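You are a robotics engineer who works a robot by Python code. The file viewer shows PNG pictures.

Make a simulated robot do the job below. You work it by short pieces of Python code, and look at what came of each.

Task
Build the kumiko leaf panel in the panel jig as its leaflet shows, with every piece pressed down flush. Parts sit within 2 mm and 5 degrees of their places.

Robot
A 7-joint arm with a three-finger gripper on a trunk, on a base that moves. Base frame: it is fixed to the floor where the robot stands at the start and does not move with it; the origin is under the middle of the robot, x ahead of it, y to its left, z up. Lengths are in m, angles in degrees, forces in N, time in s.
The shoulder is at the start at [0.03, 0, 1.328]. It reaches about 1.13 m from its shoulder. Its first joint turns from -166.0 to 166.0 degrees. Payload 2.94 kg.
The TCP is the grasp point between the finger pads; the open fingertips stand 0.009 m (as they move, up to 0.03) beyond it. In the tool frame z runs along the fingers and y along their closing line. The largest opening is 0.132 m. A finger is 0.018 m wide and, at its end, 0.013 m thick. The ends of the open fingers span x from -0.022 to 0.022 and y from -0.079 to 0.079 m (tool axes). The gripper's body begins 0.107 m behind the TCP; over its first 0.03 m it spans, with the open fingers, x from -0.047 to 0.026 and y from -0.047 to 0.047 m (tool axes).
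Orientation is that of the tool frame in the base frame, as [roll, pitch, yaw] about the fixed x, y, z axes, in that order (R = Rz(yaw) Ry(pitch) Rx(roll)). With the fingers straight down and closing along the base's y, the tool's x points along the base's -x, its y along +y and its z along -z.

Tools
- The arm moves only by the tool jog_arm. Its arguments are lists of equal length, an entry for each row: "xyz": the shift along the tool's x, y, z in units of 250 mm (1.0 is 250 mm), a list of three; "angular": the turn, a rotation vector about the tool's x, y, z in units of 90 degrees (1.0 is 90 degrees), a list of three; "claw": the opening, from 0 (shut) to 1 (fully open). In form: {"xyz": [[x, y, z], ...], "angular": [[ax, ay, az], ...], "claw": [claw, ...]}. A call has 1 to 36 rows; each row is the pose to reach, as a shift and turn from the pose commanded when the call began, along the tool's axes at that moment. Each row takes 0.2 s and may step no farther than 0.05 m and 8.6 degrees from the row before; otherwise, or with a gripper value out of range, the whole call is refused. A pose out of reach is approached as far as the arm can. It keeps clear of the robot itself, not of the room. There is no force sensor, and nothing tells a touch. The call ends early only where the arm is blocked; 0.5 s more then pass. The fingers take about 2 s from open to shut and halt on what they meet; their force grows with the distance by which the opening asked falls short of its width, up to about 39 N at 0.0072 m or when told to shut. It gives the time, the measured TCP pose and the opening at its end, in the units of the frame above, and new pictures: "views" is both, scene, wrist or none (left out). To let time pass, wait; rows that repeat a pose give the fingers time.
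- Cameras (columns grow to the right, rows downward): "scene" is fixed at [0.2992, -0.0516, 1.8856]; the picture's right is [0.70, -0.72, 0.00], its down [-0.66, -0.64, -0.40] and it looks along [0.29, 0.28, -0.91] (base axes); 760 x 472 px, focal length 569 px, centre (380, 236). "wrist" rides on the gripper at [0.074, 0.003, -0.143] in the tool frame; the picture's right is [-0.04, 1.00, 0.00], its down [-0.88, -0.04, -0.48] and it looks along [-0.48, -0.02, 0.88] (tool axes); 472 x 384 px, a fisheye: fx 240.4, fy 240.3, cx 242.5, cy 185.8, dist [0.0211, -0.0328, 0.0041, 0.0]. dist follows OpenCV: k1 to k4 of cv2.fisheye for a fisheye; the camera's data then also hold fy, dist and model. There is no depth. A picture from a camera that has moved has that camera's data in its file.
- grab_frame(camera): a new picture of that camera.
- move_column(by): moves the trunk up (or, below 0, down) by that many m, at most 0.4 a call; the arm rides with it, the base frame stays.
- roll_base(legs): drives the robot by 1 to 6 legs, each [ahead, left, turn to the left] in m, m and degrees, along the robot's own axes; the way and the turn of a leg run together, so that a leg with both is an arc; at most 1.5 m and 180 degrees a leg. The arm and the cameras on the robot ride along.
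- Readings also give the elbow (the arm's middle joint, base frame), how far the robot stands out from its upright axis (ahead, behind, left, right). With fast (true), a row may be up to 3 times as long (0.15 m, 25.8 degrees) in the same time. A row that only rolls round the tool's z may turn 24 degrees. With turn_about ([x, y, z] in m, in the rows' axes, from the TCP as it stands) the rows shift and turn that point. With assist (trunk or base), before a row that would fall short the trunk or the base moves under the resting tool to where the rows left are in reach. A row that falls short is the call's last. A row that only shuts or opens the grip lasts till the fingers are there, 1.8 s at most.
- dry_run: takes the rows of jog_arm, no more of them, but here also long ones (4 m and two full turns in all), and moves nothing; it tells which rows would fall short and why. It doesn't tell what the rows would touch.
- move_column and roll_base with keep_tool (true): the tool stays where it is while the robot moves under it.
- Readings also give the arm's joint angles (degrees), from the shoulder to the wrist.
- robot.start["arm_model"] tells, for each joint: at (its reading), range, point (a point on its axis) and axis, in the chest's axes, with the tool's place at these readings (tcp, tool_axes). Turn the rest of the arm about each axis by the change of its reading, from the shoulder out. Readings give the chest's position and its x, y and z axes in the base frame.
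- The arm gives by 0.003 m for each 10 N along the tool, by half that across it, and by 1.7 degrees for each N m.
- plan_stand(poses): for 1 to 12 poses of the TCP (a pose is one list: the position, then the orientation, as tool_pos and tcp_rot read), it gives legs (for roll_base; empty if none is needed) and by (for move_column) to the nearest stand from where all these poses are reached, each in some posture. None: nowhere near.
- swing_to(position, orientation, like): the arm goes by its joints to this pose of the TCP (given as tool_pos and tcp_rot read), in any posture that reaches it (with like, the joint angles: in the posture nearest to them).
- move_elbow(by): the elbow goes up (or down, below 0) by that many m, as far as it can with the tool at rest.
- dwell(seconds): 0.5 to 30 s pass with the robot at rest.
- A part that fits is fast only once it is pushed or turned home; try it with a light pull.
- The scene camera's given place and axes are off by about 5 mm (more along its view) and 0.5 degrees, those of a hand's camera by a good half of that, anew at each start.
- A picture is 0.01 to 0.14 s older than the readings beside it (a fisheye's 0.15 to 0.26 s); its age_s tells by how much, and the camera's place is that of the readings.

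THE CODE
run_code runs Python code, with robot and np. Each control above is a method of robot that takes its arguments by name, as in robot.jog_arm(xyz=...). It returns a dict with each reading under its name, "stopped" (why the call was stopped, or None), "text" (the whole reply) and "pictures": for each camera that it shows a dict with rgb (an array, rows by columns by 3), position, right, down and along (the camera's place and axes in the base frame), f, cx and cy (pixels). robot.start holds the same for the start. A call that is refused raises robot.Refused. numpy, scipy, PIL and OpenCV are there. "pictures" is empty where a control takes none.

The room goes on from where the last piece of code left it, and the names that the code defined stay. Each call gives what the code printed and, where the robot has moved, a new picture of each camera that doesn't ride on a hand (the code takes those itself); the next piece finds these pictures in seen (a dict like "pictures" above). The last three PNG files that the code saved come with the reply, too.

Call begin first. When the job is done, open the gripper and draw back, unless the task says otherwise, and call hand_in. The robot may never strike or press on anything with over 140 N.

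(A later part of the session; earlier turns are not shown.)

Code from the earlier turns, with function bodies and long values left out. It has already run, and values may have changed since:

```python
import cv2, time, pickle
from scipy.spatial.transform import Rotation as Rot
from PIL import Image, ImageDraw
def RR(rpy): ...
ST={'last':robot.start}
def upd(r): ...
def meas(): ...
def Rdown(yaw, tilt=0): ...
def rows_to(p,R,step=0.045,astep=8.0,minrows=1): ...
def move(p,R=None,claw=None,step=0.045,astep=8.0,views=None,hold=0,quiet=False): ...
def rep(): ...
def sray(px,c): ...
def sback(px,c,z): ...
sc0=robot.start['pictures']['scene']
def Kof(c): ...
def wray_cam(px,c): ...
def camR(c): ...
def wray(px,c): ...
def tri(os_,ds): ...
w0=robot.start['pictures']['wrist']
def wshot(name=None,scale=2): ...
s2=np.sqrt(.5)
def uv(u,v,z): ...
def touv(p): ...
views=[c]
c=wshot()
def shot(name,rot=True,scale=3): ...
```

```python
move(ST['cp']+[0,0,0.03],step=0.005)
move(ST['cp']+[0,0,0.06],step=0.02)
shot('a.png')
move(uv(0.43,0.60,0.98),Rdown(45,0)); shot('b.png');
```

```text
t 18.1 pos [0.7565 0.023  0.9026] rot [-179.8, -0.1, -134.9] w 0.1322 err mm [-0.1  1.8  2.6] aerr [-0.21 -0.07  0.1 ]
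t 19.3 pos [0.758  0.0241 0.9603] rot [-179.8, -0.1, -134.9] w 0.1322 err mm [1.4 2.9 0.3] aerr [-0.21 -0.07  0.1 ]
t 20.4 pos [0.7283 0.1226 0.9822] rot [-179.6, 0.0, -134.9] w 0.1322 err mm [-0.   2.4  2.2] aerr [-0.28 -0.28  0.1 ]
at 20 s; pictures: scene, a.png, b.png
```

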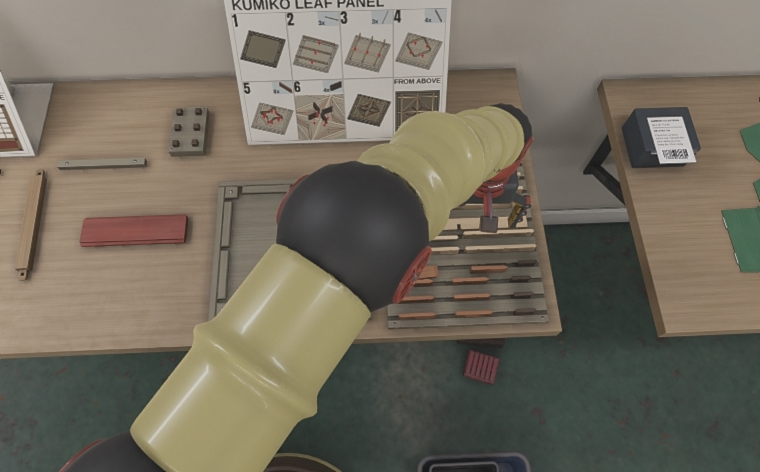

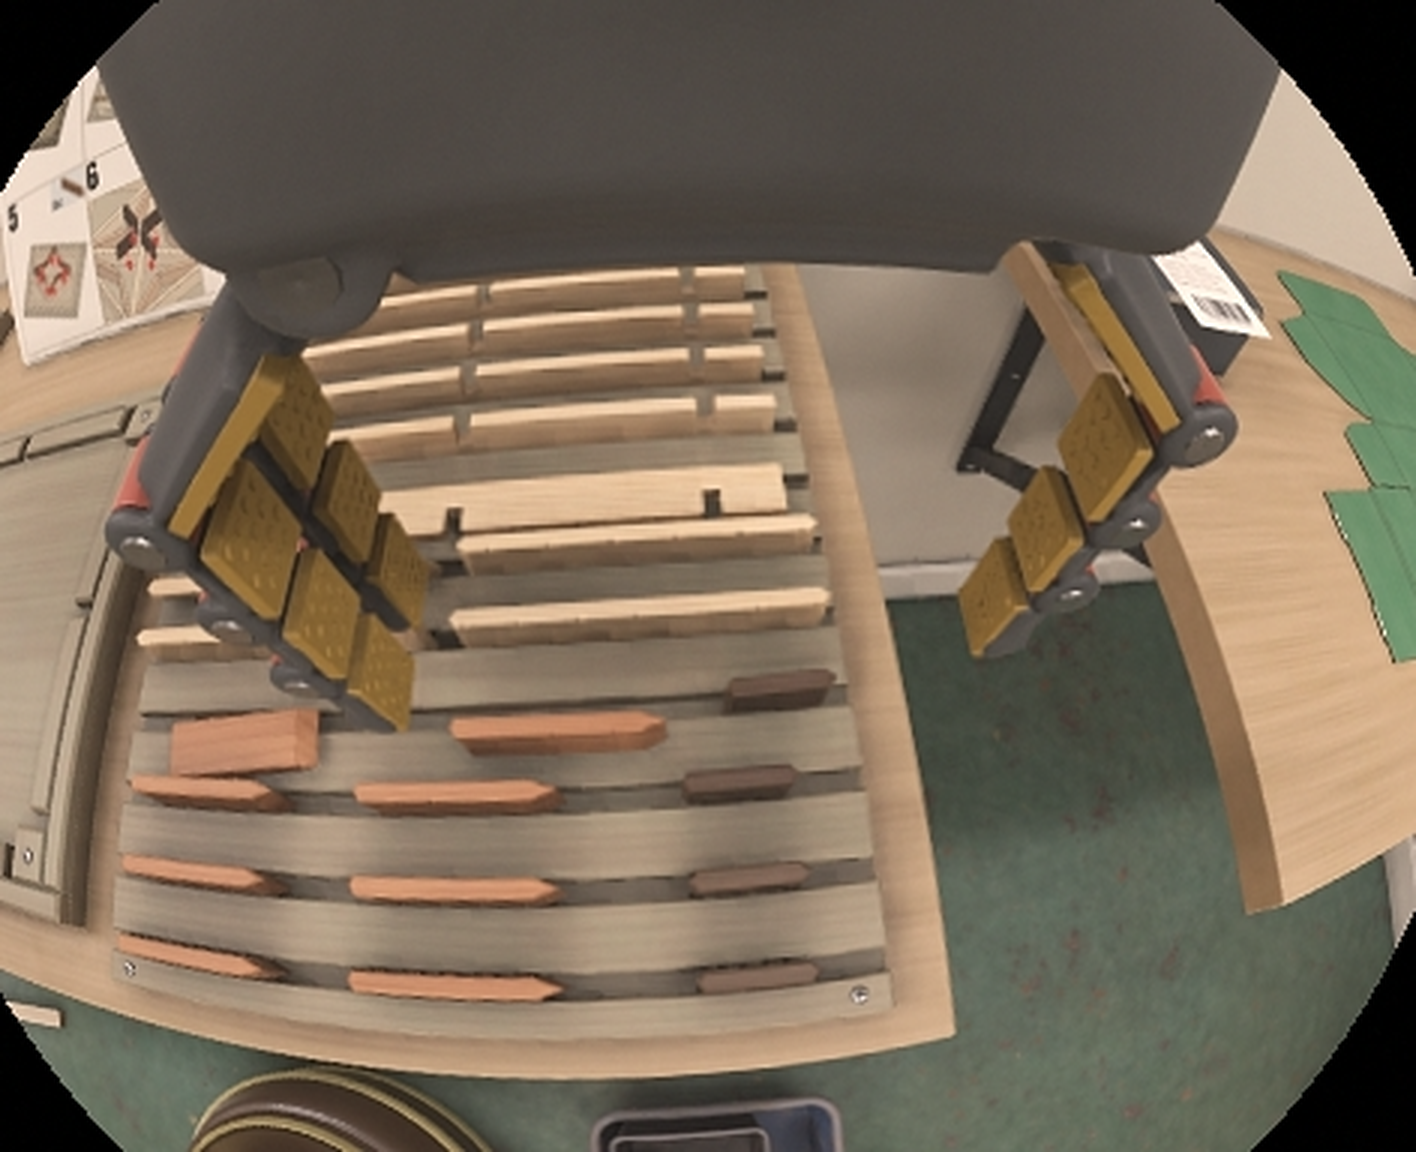

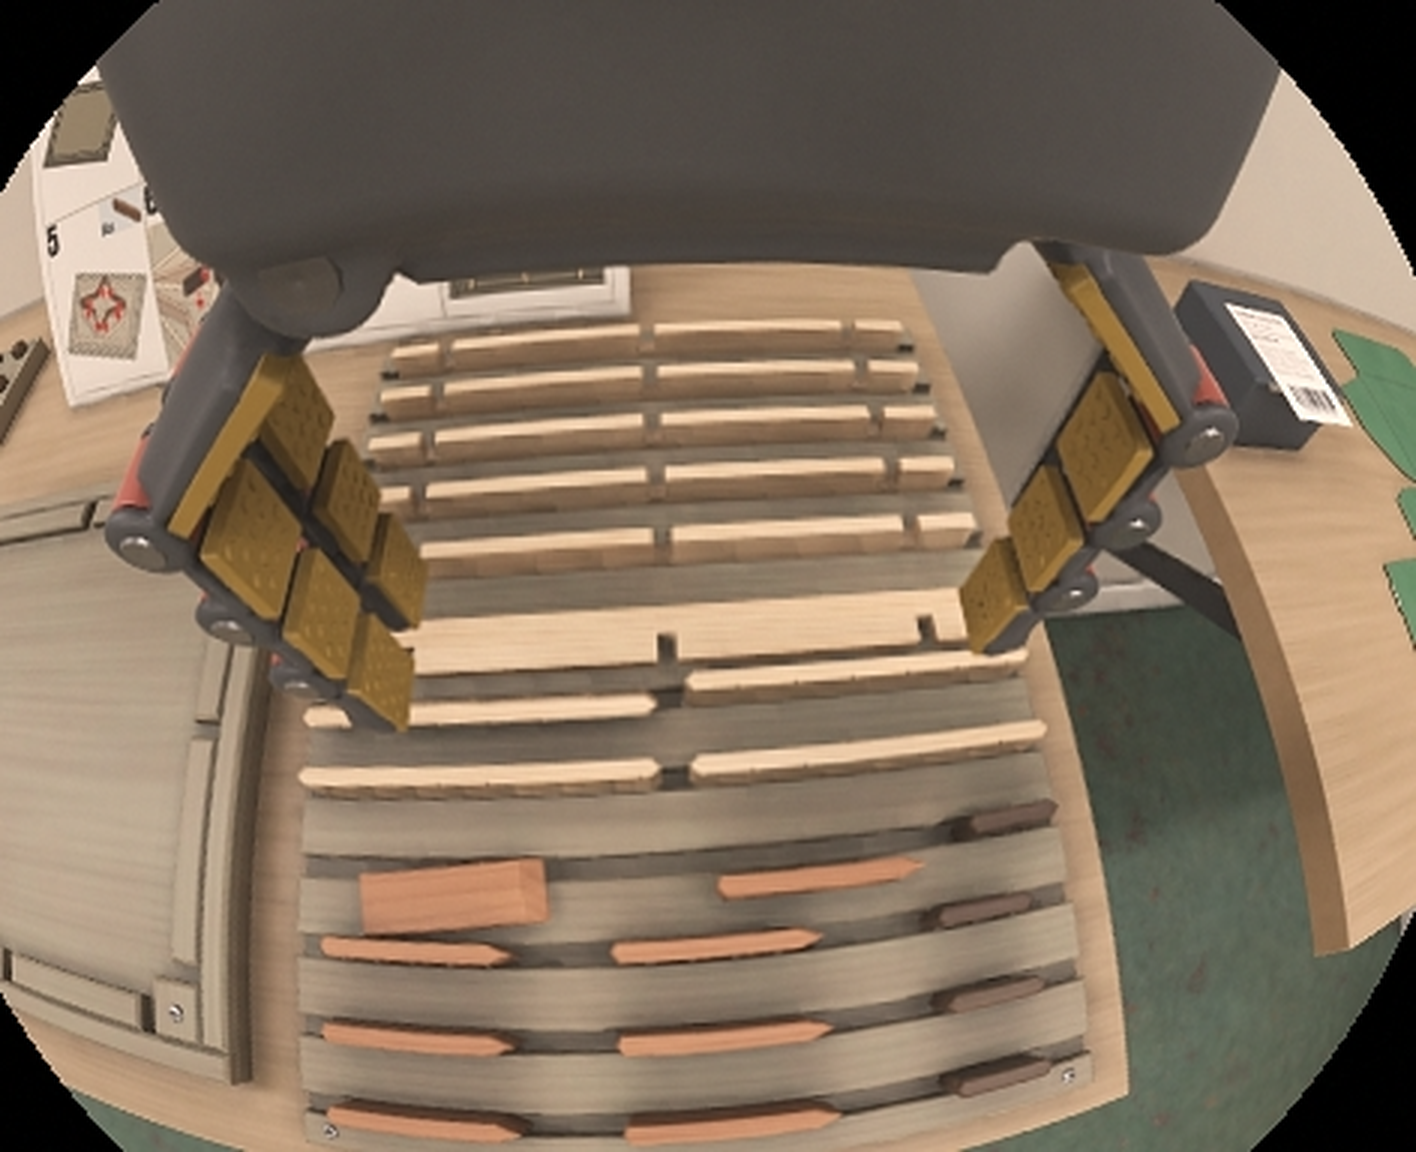

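```python
def o3(X,Y): return (471-((X+.5)/3-.5),383-((Y+.5)/3-.5))
for i,v in enumerate(views): print(i,touv(v['position']))
def triv(lst):
    x,e=tri([views[i]['position'] for i,_ in lst],[wray(o3(*p),views[i])[0] for i,p in lst]); return touv(x),np.round(np.array(e)*1000,1)
print(triv([(5,(1254,980)),(7,(860,995)),(8,(1068,1075))]))
print(triv([(5,(213,1090)),(7,(128,968)),(8,(331,1130))]))
print(triv([(5,(38,915)),(7,(27,856)),(8,(176,1012))]))
print(triv([(1,(842,1038)),(2,(246,980))]))
print(triv([(4,(700,745)),(8,(657,540))]))
```

```text
0 [0.1299 0.5296 1.2436]
1 [0.173  0.6433 1.0651]
2 [0.3161 0.6648 1.0041]
3 [0.174  0.6697 1.1028]
4 [0.4151 0.5837 1.0147]
5 [0.418  0.4994 1.0318]
6 [0.5159 0.4835 1.0196]
7 [0.5156 0.4782 1.1052]
8 [0.4245 0.5282 1.1266]
(array([0.5714, 0.459 , 0.861 ]), array([2.9, 1.3, 2.9]))
(array([0.2887, 0.4483, 0.8565]), array([1. , 1. , 1.3]))
(array([0.2193, 0.4852, 0.8653]), array([1.6, 1.6, 1.3]))
(array([0.2163, 0.733 , 0.8678]), array([0.9, 0.9]))
(array([0.4184, 0.5475, 1.0923]), array([6.1, 6.1]))
at 20 s; pictures: none, as the robot has not moved
```

```python
cal=[]
def cshot():
    c=shot(None); c['ja']=ST['last']['joint angles']; c['cmd']=(ST['cp'].copy(),ST['cR'].copy()); cal.append(c); return c
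plan=[(0.09,0.62,0.98,45,0),(0.09,0.68,0.95,45,0),(0.20,0.60,0.94,45,0),(0.0,0.58,0.94,45,0),(0.09,0.60,1.0,45,15),(0.09,0.64,0.96,45,-15),
(0.09,0.61,0.96,90,0),(0.06,0.61,0.96,135,0),(0.12,0.61,1.0,135,12),(0.09,0.58,0.96,180,0),(0.09,0.55,0.95,135,0),(0.09,0.68,0.95,90,0),
(0.12,0.62,0.96,0,0),(0.14,0.61,0.96,-45,0),(0.09,0.54,0.94,-45,0),(0.09,0.68,0.94,-45,0),(0.10,0.60,0.96,-90,0),(0.25,0.60,0.98,-45,10),
(0.30,0.52,0.95,-45,0),(0.45,0.52,0.95,-45,0),(0.45,0.64,0.95,-45,0),(0.45,0.76,0.95,-45,0),(0.42,0.74,0.95,0,0),(0.42,0.78,0.95,45,0),(0.42,0.66,0.95,45,0),(0.42,0.54,0.95,45,0),(0.30,0.56,0.95,90,0),(0.36,0.60,0.96,135,0)]
for u,v,z,yaw,t in plan:
    move(uv(u,v,z),Rdown(yaw,t),hold=2); cshot()
print(ST['last']['text'])
sheet=Image.new('RGB',(472*4,384*3))
for i,c in enumerate(cal[:12]): sheet.paste(Image.fromarray(c['rgb']),(472*(i%4),384*(i//4)))
sheet.save('a.png')
```

```text
t 22.7 pos [0.5043 0.3766 0.9828] rot [-179.8, -0.1, -134.9] w 0.1322 err mm [2.3 1.8 2.8] aerr [-0.21 -0.07  0.1 ]
t 24.0 pos [0.5447 0.422  0.9526] rot [-179.8, -0.1, -134.9] w 0.1322 err mm [0.2 4.8 2.6] aerr [-0.21 -0.07  0.1 ]
t 25.5 pos [0.5654 0.2872 0.941 ] rot [-179.8, 0.0, -134.9] w 0.1322 err mm [-0.3  4.4  1. ] aerr [-0.14 -0.14  0.1 ]
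t 27.2 pos [0.4091 0.4146 0.9389] rot [-179.8, -0.1, -134.9] w 0.1322 err mm [-1.   4.5 -1.1] aerr [-0.21 -0.07  0.1 ]
t 28.5 pos [0.4872 0.3642 1.0027] rot [-179.9, -15.2, -135.1] w 0.1322 err mm [-0.7  3.6  2.7] aerr [-0.21  0.07 -0.07]
t 29.8 pos [0.5168 0.392  0.9631] rot [-179.8, 14.8, -134.8] w 0.1322 err mm [0.6 3.1 3.1] aerr [-0.28  0.    0.15]
t 31.5 pos [0.4951 0.371  0.962 ] rot [-179.7, 0.1, -89.9] w 0.1322 err mm [0.1 3.3 2. ] aerr [ 0.1 -0.3  0.1]
t 33.3 pos [0.4731 0.3913 0.9608] rot [179.8, -0.3, -45.1] w 0.1322 err mm [-0.7  2.4  0.8] aerr [-0.35 -0.07 -0.1 ]
t 34.4 pos [0.5153 0.3505 1.0037] rot [-179.8, -12.2, -44.8] w 0.1322 err mm [-0.9  4.   3.7] aerr [-0.   -0.28  0.24]
t 36.2 pos [0.473  0.3492 0.9621] rot [180.0, -0.2, 0.3] w 0.1322 err mm [-0.8  2.7  2.1] aerr [ 0.  -0.2  0.3]
t 37.8 pos [0.4531 0.3281 0.9522] rot [-180.0, -0.1, -45.2] w 0.1322 err mm [0.6 2.8 2.2] aerr [-0.07 -0.07 -0.2 ]
t 39.9 pos [0.5455 0.4188 0.9514] rot [-179.8, -0.1, -90.1] w 0.1322 err mm [1.  1.6 1.4] aerr [-0.1 -0.2 -0.1]
t 42.7 pos [0.5242 0.3558 0.9628] rot [-179.9, 0.2, 179.6] w 0.1322 err mm [0.9 2.2 2.8] aerr [-0.1 -0.2 -0.4]
t 44.4 pos [0.5292 0.3345 0.9626] rot [-179.9, 0.2, 134.9] w 0.1322 err mm [-1.1  2.2  2.6] aerr [-0.21 -0.07 -0.1 ]
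t 45.6 pos [0.4456 0.3216 0.9424] rot [-179.9, 0.2, 135.0] w 0.1322 err mm [0.1 3.4 2.4] aerr [-0.21 -0.07 -0.  ]
t 47.3 pos [0.5471 0.4209 0.9427] rot [-179.9, 0.2, 135.0] w 0.1322 err mm [2.6 3.7 2.7] aerr [-0.21 -0.07 -0.  ]
t 49.1 pos [0.4961 0.3557 0.9617] rot [179.7, 0.1, 89.9] w 0.1322 err mm [1.1 2.1 1.7] aerr [-0.1 -0.3 -0.1]
t 51.0 pos [0.5988 0.2504 0.9832] rot [-179.9, -9.9, 135.0] w 0.1322 err mm [-2.2  2.9  3.2] aerr [-0.14 -0.    0.02]
t 52.3 pos [0.5784 0.1594 0.952 ] rot [179.8, -0.1, 134.9] w 0.1322 err mm [-1.4  3.8  2. ] aerr [ 0.21 -0.07 -0.1 ]
t 53.9 pos [0.6842 0.0529 0.9533] rot [180.0, 0.1, 135.0] w 0.1322 err mm [-1.7  3.4  3.3] aerr [-0.07 -0.07 -0.  ]
t 55.4 pos [0.7695 0.1352 0.9503] rot [180.0, 0.0, 135.0] w 0.1322 err mm [-1.2  0.8  0.3] aerr [ 0. -0.  0.]
t 56.9 pos [0.8549 0.2207 0.9534] rot [180.0, 0.0, 135.0] w 0.1322 err mm [-0.7  1.5  3.4] aerr [ 0. -0. -0.]
t 58.9 pos [0.8213 0.2291 0.9525] rot [-179.9, 0.1, -180.0] w 0.1322 err mm [1.1 2.8 2.5] aerr [-0.1 -0.1 -0. ]
t 61.4 pos [0.8482 0.2561 0.9518] rot [179.9, 0.0, -135.1] w 0.1322 err mm [-0.3  1.5  1.8] aerr [ 0.07  0.07 -0.1 ]
t 63.6 pos [0.7645 0.1732 0.9516] rot [179.9, 0.0, -135.1] w 0.1322 err mm [0.8 3.5 1.6] aerr [ 0.07  0.07 -0.1 ]
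t 64.8 pos [0.6795 0.0882 0.9499] rot [179.9, 0.1, -135.1] w 0.1322 err mm [ 0.7  3.3 -0.1] aerr [ 0.14 -0.   -0.1 ]
t 66.5 pos [0.609  0.1869 0.9511] rot [-180.0, 0.1, -89.8] w 0.1322 err mm [0.9 3.1 1.1] aerr [0.1 0.  0.2]
t 68.3 pos [0.6771 0.1729 0.9628] rot [-179.8, 0.1, -45.1] w 0.1322 err mm [-1.7  3.2  2.8] aerr [ 0.21 -0.07 -0.1 ]
time: 68.3
tool_pos: [0.6771, 0.1729, 0.9628]
tcp_rot: [-179.8, 0.1, -45.1]
gripper_width: 0.1322
joint angles: [-14.8, 39.5, 31.5, 69.5, 0.3, 39.2, -120.4]
elbow: [0.3865, 0.0947, 1.5298]
joints allow a turn about the tool's z of: [290.0, -50.0]
trunk travel left (down, up): [-0.386, 0.154]
robot x, y, heading: [0.0008, 0.003, -0.1]
stands out: [0.75, 0.291, 0.295, 0.27]
chest position: [0.0068, 0.0018, 1.3211]
chest axes: [[1.0, 0.0, -0.0058], [0.0, 1.0, -0.0024], [0.0058, 0.0024, 1.0]]
at 68 s; pictures: scene, a.png
```

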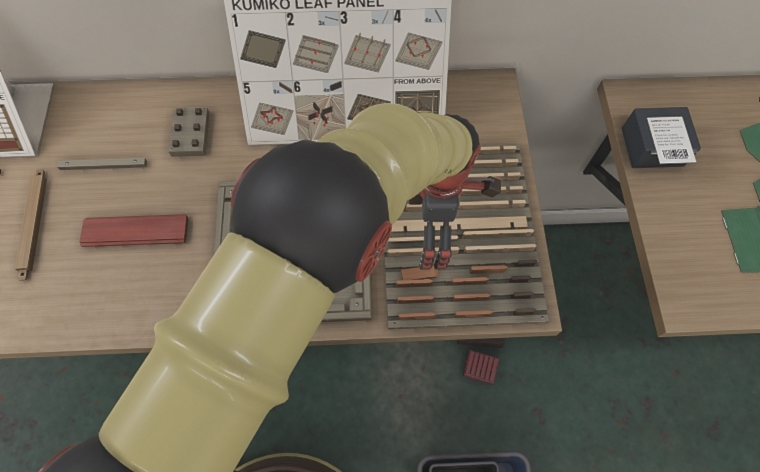

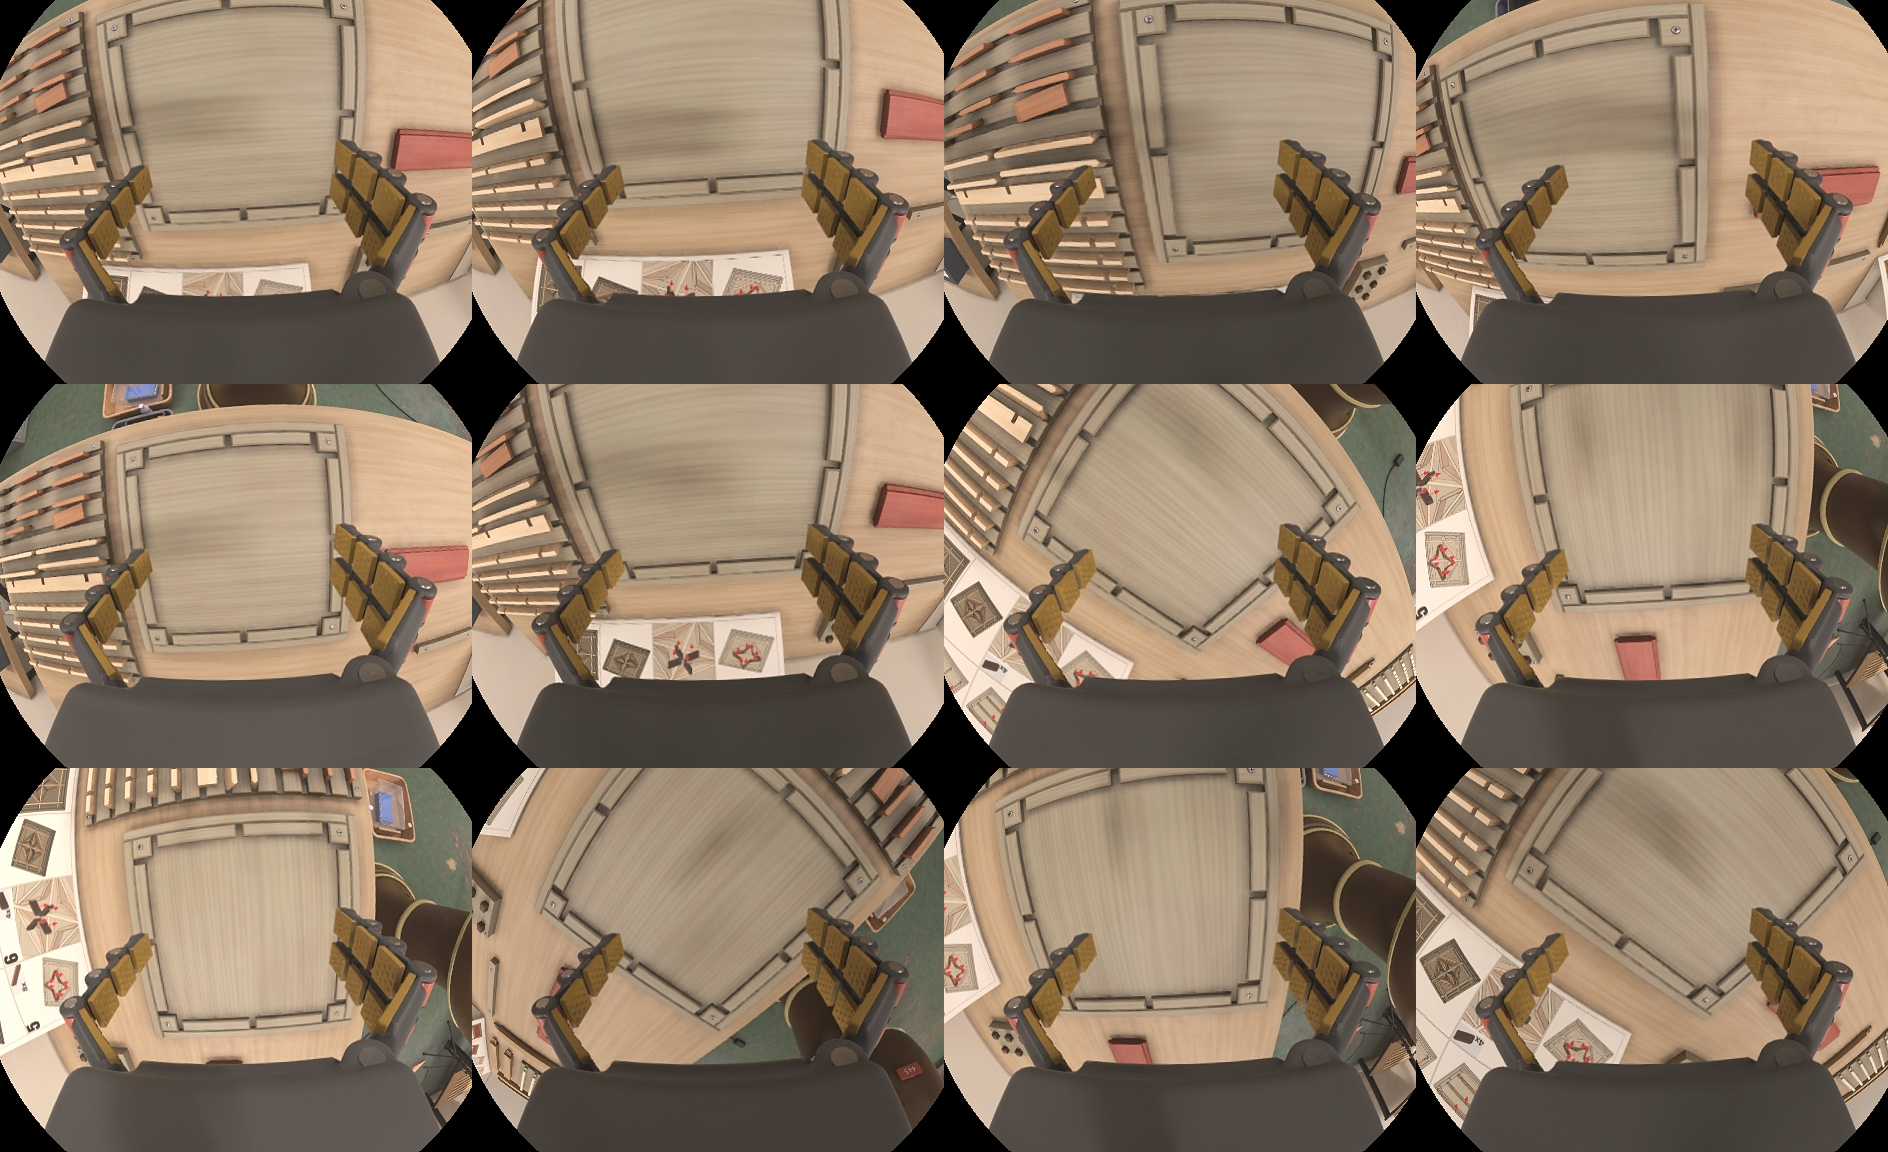

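```python
from scipy.optimize import least_squares
from scipy.ndimage import map_coordinates, gaussian_filter
DIST=np.array(w0['dist']); FX,FY,CX,CY=w0['f'],w0['fy'],w0['cx'],w0['cy']
def proj_cam(Pc):
    Pc=np.asarray(Pc); r=np.hypot(Pc[...,0],Pc[...,1])+1e-12; th=np.arctan2(r,Pc[...,2]); t2=th*th
    td=th*(1+t2*(DIST[0]+t2*(DIST[1]+t2*(DIST[2]+t2*DIST[3]))))
    return np.stack([CX+FX*td*Pc[...,0]/r,CY+FY*td*Pc[...,1]/r],-1)
def orth(R):
    U,_,V=np.linalg.svd(R); return U@V
def proj(P,pose): return proj_cam((np.asarray(P)-pose[0])@pose[1])
def rawpose(c): return (np.array(c['position']),orth(camR(c)))
def sample(img,px,order=1):
    return cv2.remap(img,px[...,0].astype(np.float32),px[...,1].astype(np.float32),cv2.INTER_CUBIC,borderMode=cv2.BORDER_CONSTANT)
def ortho_uv(c,pose,u0,u1,v0,v1,z,res=0.0005):
    U,V=np.meshgrid(np.arange(u0,u1,res),np.arange(v1,v0,-res))
    P=np.stack([s2*(U+V),s2*(V-U),np.full_like(U,z)],-1)
    return sample(c['rgb'],proj(P,pose))
# hand-eye from the given data
hs=[(c['tool'][1].T@(c['position']-c['tool'][0]), c['tool'][1].T@orth(camR(c))) for c in cal]
print(np.mean([h[0] for h in hs],0),np.std([h[0] for h in hs],0))
print(Rot.from_matrix([h[1] for h in hs]).as_rotvec(degrees=True).std(0))
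HE0=(np.mean([h[0] for h in hs],0),orth(np.mean([h[1] for h in hs],0))); print(HE0)
ims=[ortho_uv(cal[i],rawpose(cal[i]),-0.08,0.27,0.43,0.78,0.866,0.0004) for i in (4,8)]
Image.fromarray(np.hstack(ims)).save('a.png')
```

```text
[ 0.0736  0.0032 -0.1439] [0.0009 0.0009 0.0009]
[0.1057 0.0884 0.0825]
(array([ 0.0736,  0.0032, -0.1439]), array([[-0.0426, -0.8785, -0.4758],
       [ 0.9991, -0.0374, -0.0202],
       [-0.    , -0.4762,  0.8793]]))
at 68 s; pictures: a.png
```

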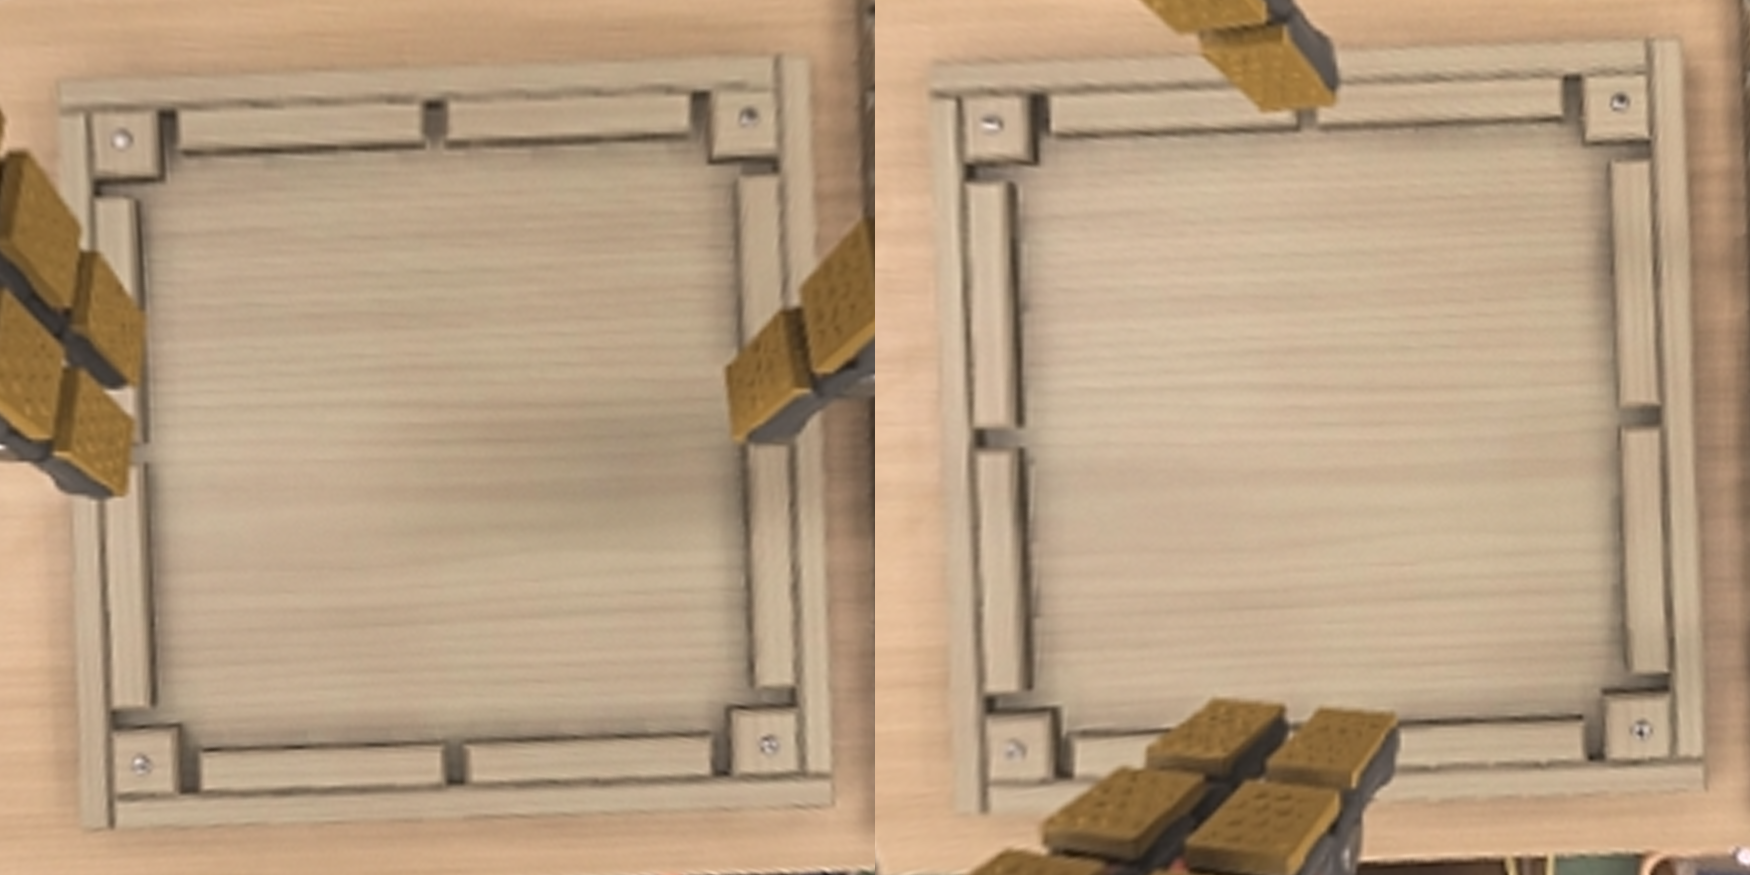

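```python
E=[]
for c in cal:
    Rc=orth(camR(c)); Rt=Rc@HE0[1].T; pt=c['position']-Rt@HE0[0]
    E.append(np.r_[(pt-c['cmd'][0])*1000,Rot.from_matrix(Rt@c['cmd'][1].T).as_rotvec(degrees=True),(c['tool'][0]-c['cmd'][0])*1000])
E=np.array(E); print(np.round(E,2)); print(E.mean(0),E.std(0))
```

```text
[[ 1.57  2.21  2.1  -0.2  -0.05  0.1   2.25  1.83  2.8 ]
 [ 0.28  3.76  2.27 -0.3  -0.01  0.03  0.23  4.81  2.6 ]
 [ 0.21  3.43  0.94 -0.14 -0.15  0.05 -0.29  4.36  1.  ]
 [-0.58  3.77 -1.44 -0.18 -0.1   0.09 -1.02  4.48 -1.1 ]
 [-0.86  2.19  0.82 -0.04  0.06 -0.12 -0.7   3.58  2.7 ]
 [-0.25  3.1   3.92 -0.2  -0.    0.15  0.61  3.09  3.1 ]
 [-0.78  1.68  2.81  0.13 -0.33  0.05  0.13  3.3   2.  ]
 [-1.1   3.72  1.9  -0.22 -0.13 -0.13 -0.66  2.39  0.8 ]
 [-1.91  4.46  2.4   0.03 -0.14  0.22 -0.89  4.02  3.7 ]
 [-1.56  3.94  1.3   0.06 -0.18  0.06 -0.76  2.72  2.1 ]
 [-0.6   3.25  1.15 -0.06 -0.24 -0.12  0.55  2.83  2.2 ]
 [-0.36  3.16  0.88 -0.19 -0.15 -0.15  1.03  1.61  1.4 ]
 [-1.08  2.95  2.86 -0.08 -0.18 -0.27  0.94  2.25  2.8 ]
 [-1.92  1.29  3.13 -0.18 -0.16 -0.17 -1.13  2.16  2.6 ]
 [ 1.15  3.42  2.94 -0.22 -0.13  0.02  0.12  3.4   2.4 ]
 [ 2.19  2.65  1.37 -0.2  -0.07  0.12  2.63  3.71  2.7 ]
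 [ 0.62  2.54  1.6  -0.23 -0.29 -0.14  1.13  2.15  1.7 ]
 [-0.67  3.04  1.91 -0.06 -0.1  -0.01 -2.24  2.91  3.2 ]
 [-0.33  4.66  1.97  0.26  0.01  0.05 -1.43  3.84  2.  ]
 [-2.93  3.15  2.16  0.13 -0.08  0.1  -1.69  3.4   3.3 ]
 [-2.15  0.29  1.16  0.02 -0.06  0.06 -1.25  0.85  0.3 ]
 [-0.94  0.9   3.53  0.05 -0.18  0.04 -0.7   1.5   3.4 ]
 [ 1.07  2.86  3.56 -0.12 -0.11  0.14  1.06  2.83  2.5 ]
 [ 0.    2.72  3.02 -0.06 -0.05 -0.17 -0.33  1.54  1.8 ]
 [ 0.4   3.14  3.05 -0.09 -0.01 -0.22  0.82  3.49  1.6 ]
 [-0.88  3.76  1.06 -0.03 -0.07  0.01  0.68  3.35 -0.1 ]
 [ 1.48  2.43  1.9   0.06 -0.09  0.07  0.89  3.05  1.1 ]
 [-1.74  2.27  2.75  0.1  -0.08 -0.06 -1.72  3.19  2.8 ]]
[-0.4169  2.8818  2.0368 -0.07   -0.1094 -0.008  -0.0624  2.951   2.05  ] [1.2038 0.9855 1.1011 0.1346 0.0863 0.1232 1.1747 0.9534 1.1021]
at 68 s; pictures: none, as the robot has not moved
```

```python
def toolest(c):
    Rc=orth(camR(c)); Rt=Rc@HE0[1].T; pt=c['position']-Rt@HE0[0]
    return (pt+c['tool'][0])/2, orth(Rt+c['tool'][1])
def campose(T,HE): return (T[0]+T[1]@HE[0], T[1]@HE[1])
# mask of gripper (open)
stack=np.stack([c['rgb'] for c in cal]).astype(float)
gm=np.zeros((384,472),np.uint8)
cv2.fillPoly(gm,[np.array([(128,160),(152,160),(156,190),(120,245),(108,265),(135,290),(340,285),(365,262),(326,205),(330,135),(360,135),(440,195),(440,220),(405,290),(472,384),(0,384),(78,295),(55,240),(90,195)],np.int32)],1)
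yy,xx=np.mgrid[:384,:472]; FOV=(stack.max(axis=(0,3))>25)
FOV=cv2.erode(FOV.astype(np.uint8),np.ones((7,7)),borderValue=0)>0
OKM=FOV&(gm==0)
def okpx(px,M=None):
    if M is None: M=OKM
    x=np.round(px[...,0]).astype(int); y=np.round(px[...,1]).astype(int)
    ins=(x>=0)&(x<472)&(y>=0)&(y<384)
    return ins&M[np.clip(y,0,383),np.clip(x,0,471)]
SC=np.array([[-0.032,0.727,0.866],[0.218,0.736,0.866],[0.227,0.485,0.866],[-0.024,0.477,0.866],[0.290,0.451,0.858],[0.571,0.460,0.858]])
def find_screw(c,pose,P,rad=0.008,res=0.0002):
    n=int(rad/res); g=np.arange(-n,n+1)*res; X,Y=np.meshgrid(g,g)
    W=P+np.stack([X,Y,0*X],-1); px=proj(W,pose)
    if not okpx(px[n-20:n+21,n-20:n+21]).all(): return None
    im=sample(c['rgb'].astype(np.float32),px)
    f=(im[...,2]+3)/(im[...,0]+3); f=f-np.median(f)
    g2=gaussian_filter(f,6); i,j=np.unravel_index(np.argmax(g2),g2.shape)
    cx,cy=g[j],g[i]
    for it in range(4):
        m=np.hypot(X-cx,Y-cy)<0.0045; w=np.clip(f-0.03,0,0.12)*m
        if w.sum()<=0: return None
        cx,cy=(w*X).sum()/w.sum(),(w*Y).sum()/w.sum()
    return proj(P+[cx,cy,0],pose),g2.max(),im,(cx,cy)
def detect(HE,SCw,rad):
    obs=[];tiles=[]
    for i,c in enumerate(cal):
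        pose=campose(toolest(c),HE)
        for k,P in enumerate(SCw):
            if np.linalg.norm(P-pose[0])>0.40: continue
            o=find_screw(c,pose,P,rad)
            if o and o[1]>0.06:
                obs.append((i,k,o[0])); t=np.clip(o[2],0,255).astype(np.uint8).copy(); n=t.shape[0]//2
                cv2.circle(t,(int(n+o[3][0]/0.0002),int(n+o[3][1]/0.0002)),17,(255,0,0),1); tiles.append(t)
    return obs,tiles
SCw=np.array([uv(*s) for s in SC])
obs,tiles=detect(HE0,SCw,0.009); print(len(obs))
def tilesheet(tiles,nc,name):
    h,w=tiles[0].shape[:2]; nr=(len(tiles)+nc-1)//nc; S=np.zeros((nr*h,nc*w,3),np.uint8)
    for i,t in enumerate(tiles): S[i//nc*h:i//nc*h+h,i%nc*w:i%nc*w+w]=t
    Image.fromarray(S).save(name)
tilesheet(tiles,14,'a.png')
```

```text
65
at 68 s; pictures: a.png
```

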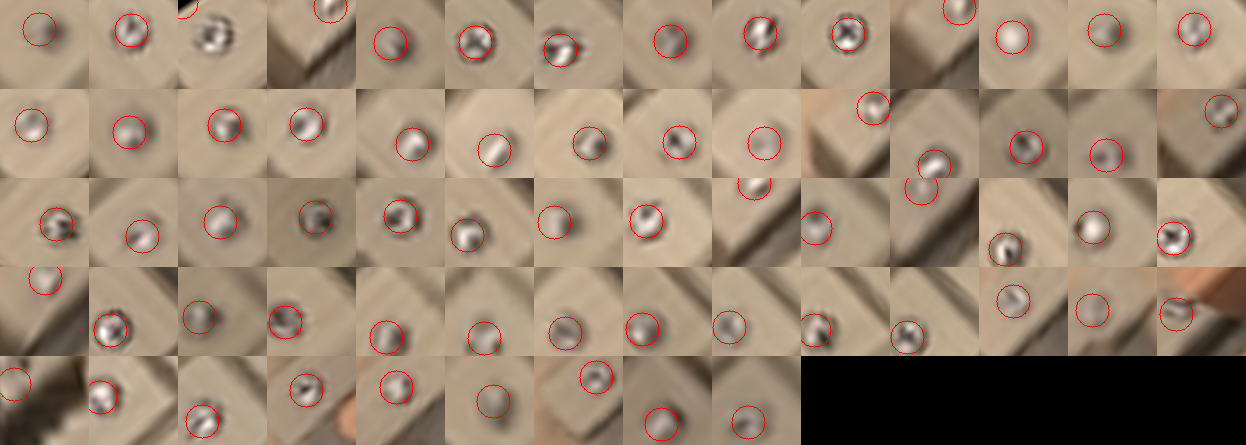

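```python
TE=[toolest(c) for c in cal]
def rv(v): return Rot.from_rotvec(v).as_matrix()
def ba(obs,SCw,HE):
    n=len(cal); ns=len(SCw)
    def unpack(x):
        he=(HE[0]+x[:3]*1e-3,rv(x[3:6]*1e-3)@HE[1]); S=SCw+x[6:6+3*ns].reshape(-1,3)*1e-3; D=x[6+3*ns:].reshape(n,6)
        return he,S,D
    def f(x):
        he,S,D=unpack(x); r=[]
        ps=[campose((TE[i][0]+D[i,:3]*1e-3,rv(D[i,3:]*1e-3)@TE[i][1]),he) for i in range(n)]
        for i,k,px in obs:
            e=(proj(S[k],ps[i])-px)/0.3; q=e@e
            r+=list(e*np.sqrt(np.log1p(q/9)/(q/9+1e-12)))
        return np.r_[r,(D[:,:3]/0.46).ravel(),(D[:,3:]/1.1).ravel(),x[:3]/5,x[3:6]/10]
    s=least_squares(f,np.zeros(6+3*ns+6*n),max_nfev=60)
    he,S,D=unpack(s.x); C=np.linalg.inv(s.jac.T@s.jac)
    print('he',s.x[:6],'sd',np.sqrt(np.diag(C))[:6]); print(touv(S)); print('rms px',np.sqrt(np.mean(s.fun[:2*len(obs)]**2))*0.3,'D',D.std(0))
    return he,S,D
HE,SCw,D=ba(obs,SCw,HE0)
obs,tiles=detect(HE,SCw,0.006); print(len(obs))
HE,SCw,D=ba(obs,SCw,HE0)
tilesheet(tiles,14,'a.png')
print([np.linalg.norm(SCw[i]-SCw[(i+1)%4]) for i in range(4)])
```

```text
he [-3.794   1.8485  1.1919 -0.0926  0.6351 -1.5917] sd [0.3055 0.3312 1.5245 1.     1.045  0.9503]
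[[-0.0334  0.7262  0.869 ]
 [ 0.2144  0.7349  0.8678]
 [ 0.2234  0.4876  0.8689]
 [-0.0244  0.4794  0.8692]
 [ 0.2921  0.4524  0.8619]
 [ 0.5678  0.4613  0.861 ]]
rms px 0.2653209996356492 D [0.4711 0.3193 0.2761 0.3703 0.3309 0.7037]
55
he [-3.4791  1.35    1.3974 -1.8757 -0.8091 -0.8772] sd [0.3254 0.3861 1.5417 1.199  1.0947 1.055 ]
[[-0.0328  0.7256  0.8699]
 [ 0.2143  0.7348  0.868 ]
 [ 0.2233  0.4877  0.8689]
 [-0.024   0.4799  0.87  ]
 [ 0.2922  0.4523  0.8618]
 [ 0.5648  0.4616  0.8653]]
rms px 0.16290747789802174 D [0.4129 0.2634 0.2635 0.3179 0.295  0.5593]
[np.float64(0.24728551883155195), np.float64(0.2472624675425353), np.float64(0.24748680524718908), np.float64(0.24584830760465937)]
at 68 s; pictures: a.png
```

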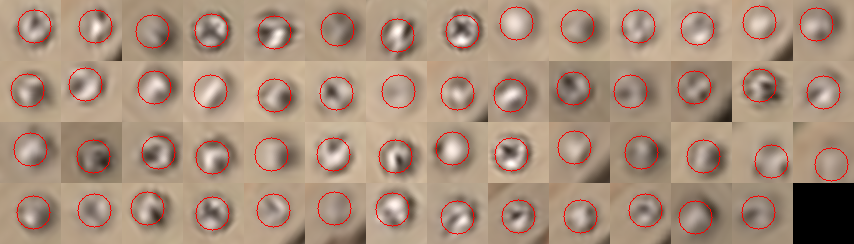

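```python
def Rz(a): return Rot.from_euler('z',a,degrees=True).as_matrix()
JC=SCw[:4].mean(0); JC[2]=0
ex=(SCw[1]-SCw[0]+SCw[2]-SCw[3]); ey=(SCw[0]-SCw[3]+SCw[1]-SCw[2])
JA=(np.degrees(np.arctan2(ex[1],ex[0]))+np.degrees(np.arctan2(ey[1],ey[0]))-90)/2
print(JC,JA)
def J(x,y,z): return JC+Rz(JA)@np.array([x,y,z])
def Jw(P): return JC+np.asarray(P)@Rz(JA).T
def toJ(P): return (np.asarray(P)-JC)@Rz(JA)
def RJ(a,tilt=0): return Rdown(JA+a,tilt)   # a: direction (jig frame) of the tool's -x, i.e. where the camera looks
def ortho(c,pose,x0,x1,y0,y1,z,res=0.0004):
    X,Y=np.meshgrid(np.arange(x0,x1,res),np.arange(y1,y0,-res))
    return sample(c['rgb'],proj(Jw(np.stack([X,Y,np.full_like(X,z)],-1)),pose))
def cpose(c): return campose(toolest(c),HE)
def crop(c,box,scale,name=None,rot=False):
    im=Image.fromarray(c['rgb']).crop(box); im=im.resize((im.width*scale,im.height*scale),Image.BICUBIC)
    if rot: im=im.rotate(180)
    if name: im.save(name)
    return im
move(J(0.10,0,0.96),RJ(90))
move(J(0.08,0.15,0.905),RJ(90),hold=2); c=cshot(); crop(c,(0,0,472,300),3,'a.png',True)
move(J(0.0,0.10,0.93),RJ(90),hold=2); cshot()
move(J(0.0,0.10,0.93),RJ(90),claw=0.0,hold=2); rep(); c=shot(None); cclosed=c; crop(c,(130,80,350,300),5,'b.png')
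move(J(0.0,0.10,0.93),RJ(90),claw=0.12,hold=2); c=shot(None); c12=c; crop(c,(130,80,350,300),5,'c.png')
```

```text
[0.4965 0.3619 0.    ] -42.99178381958353
t 71.1 pos [0.5703 0.2964 0.9627] rot [-179.8, -0.1, -133.2] w 0.1322 err mm [0.6 2.7 2.7] aerr [-0.21 -0.08 -0.21]
t 72.7 pos [0.6579 0.4191 0.9081] rot [-179.9, -0.1, -133.0] w 0.1322 err mm [0.6 2.  3.1] aerr [-0.14 -0.   -0.01]
t 74.1 pos [0.5644 0.438  0.931 ] rot [-179.9, -0.1, -133.0] w 0.1322 err mm [-0.3  3.   1. ] aerr [-0.14 -0.   -0.01]
t 76.6 pos [0.5643 0.4379 0.9307] rot [-179.8, 0.2, -133.0] w 0.0 err mm [-0.4  2.9  0.7] aerr [ 0.01 -0.28 -0.01]
t 76.6 pos [0.5643 0.4379 0.9307] rot [-179.8, 0.2, -133.0] w 0.0 err mm [-0.4  2.9  0.7] aerr [ 0.01 -0.28 -0.01]
t 78.0 pos [0.564  0.4376 0.9306] rot [-179.8, 0.1, -133.0] w 0.016 err mm [-0.7  2.6  0.6] aerr [-0.06 -0.21 -0.01]
at 78 s; pictures: scene, a.png, b.png, c.png
```

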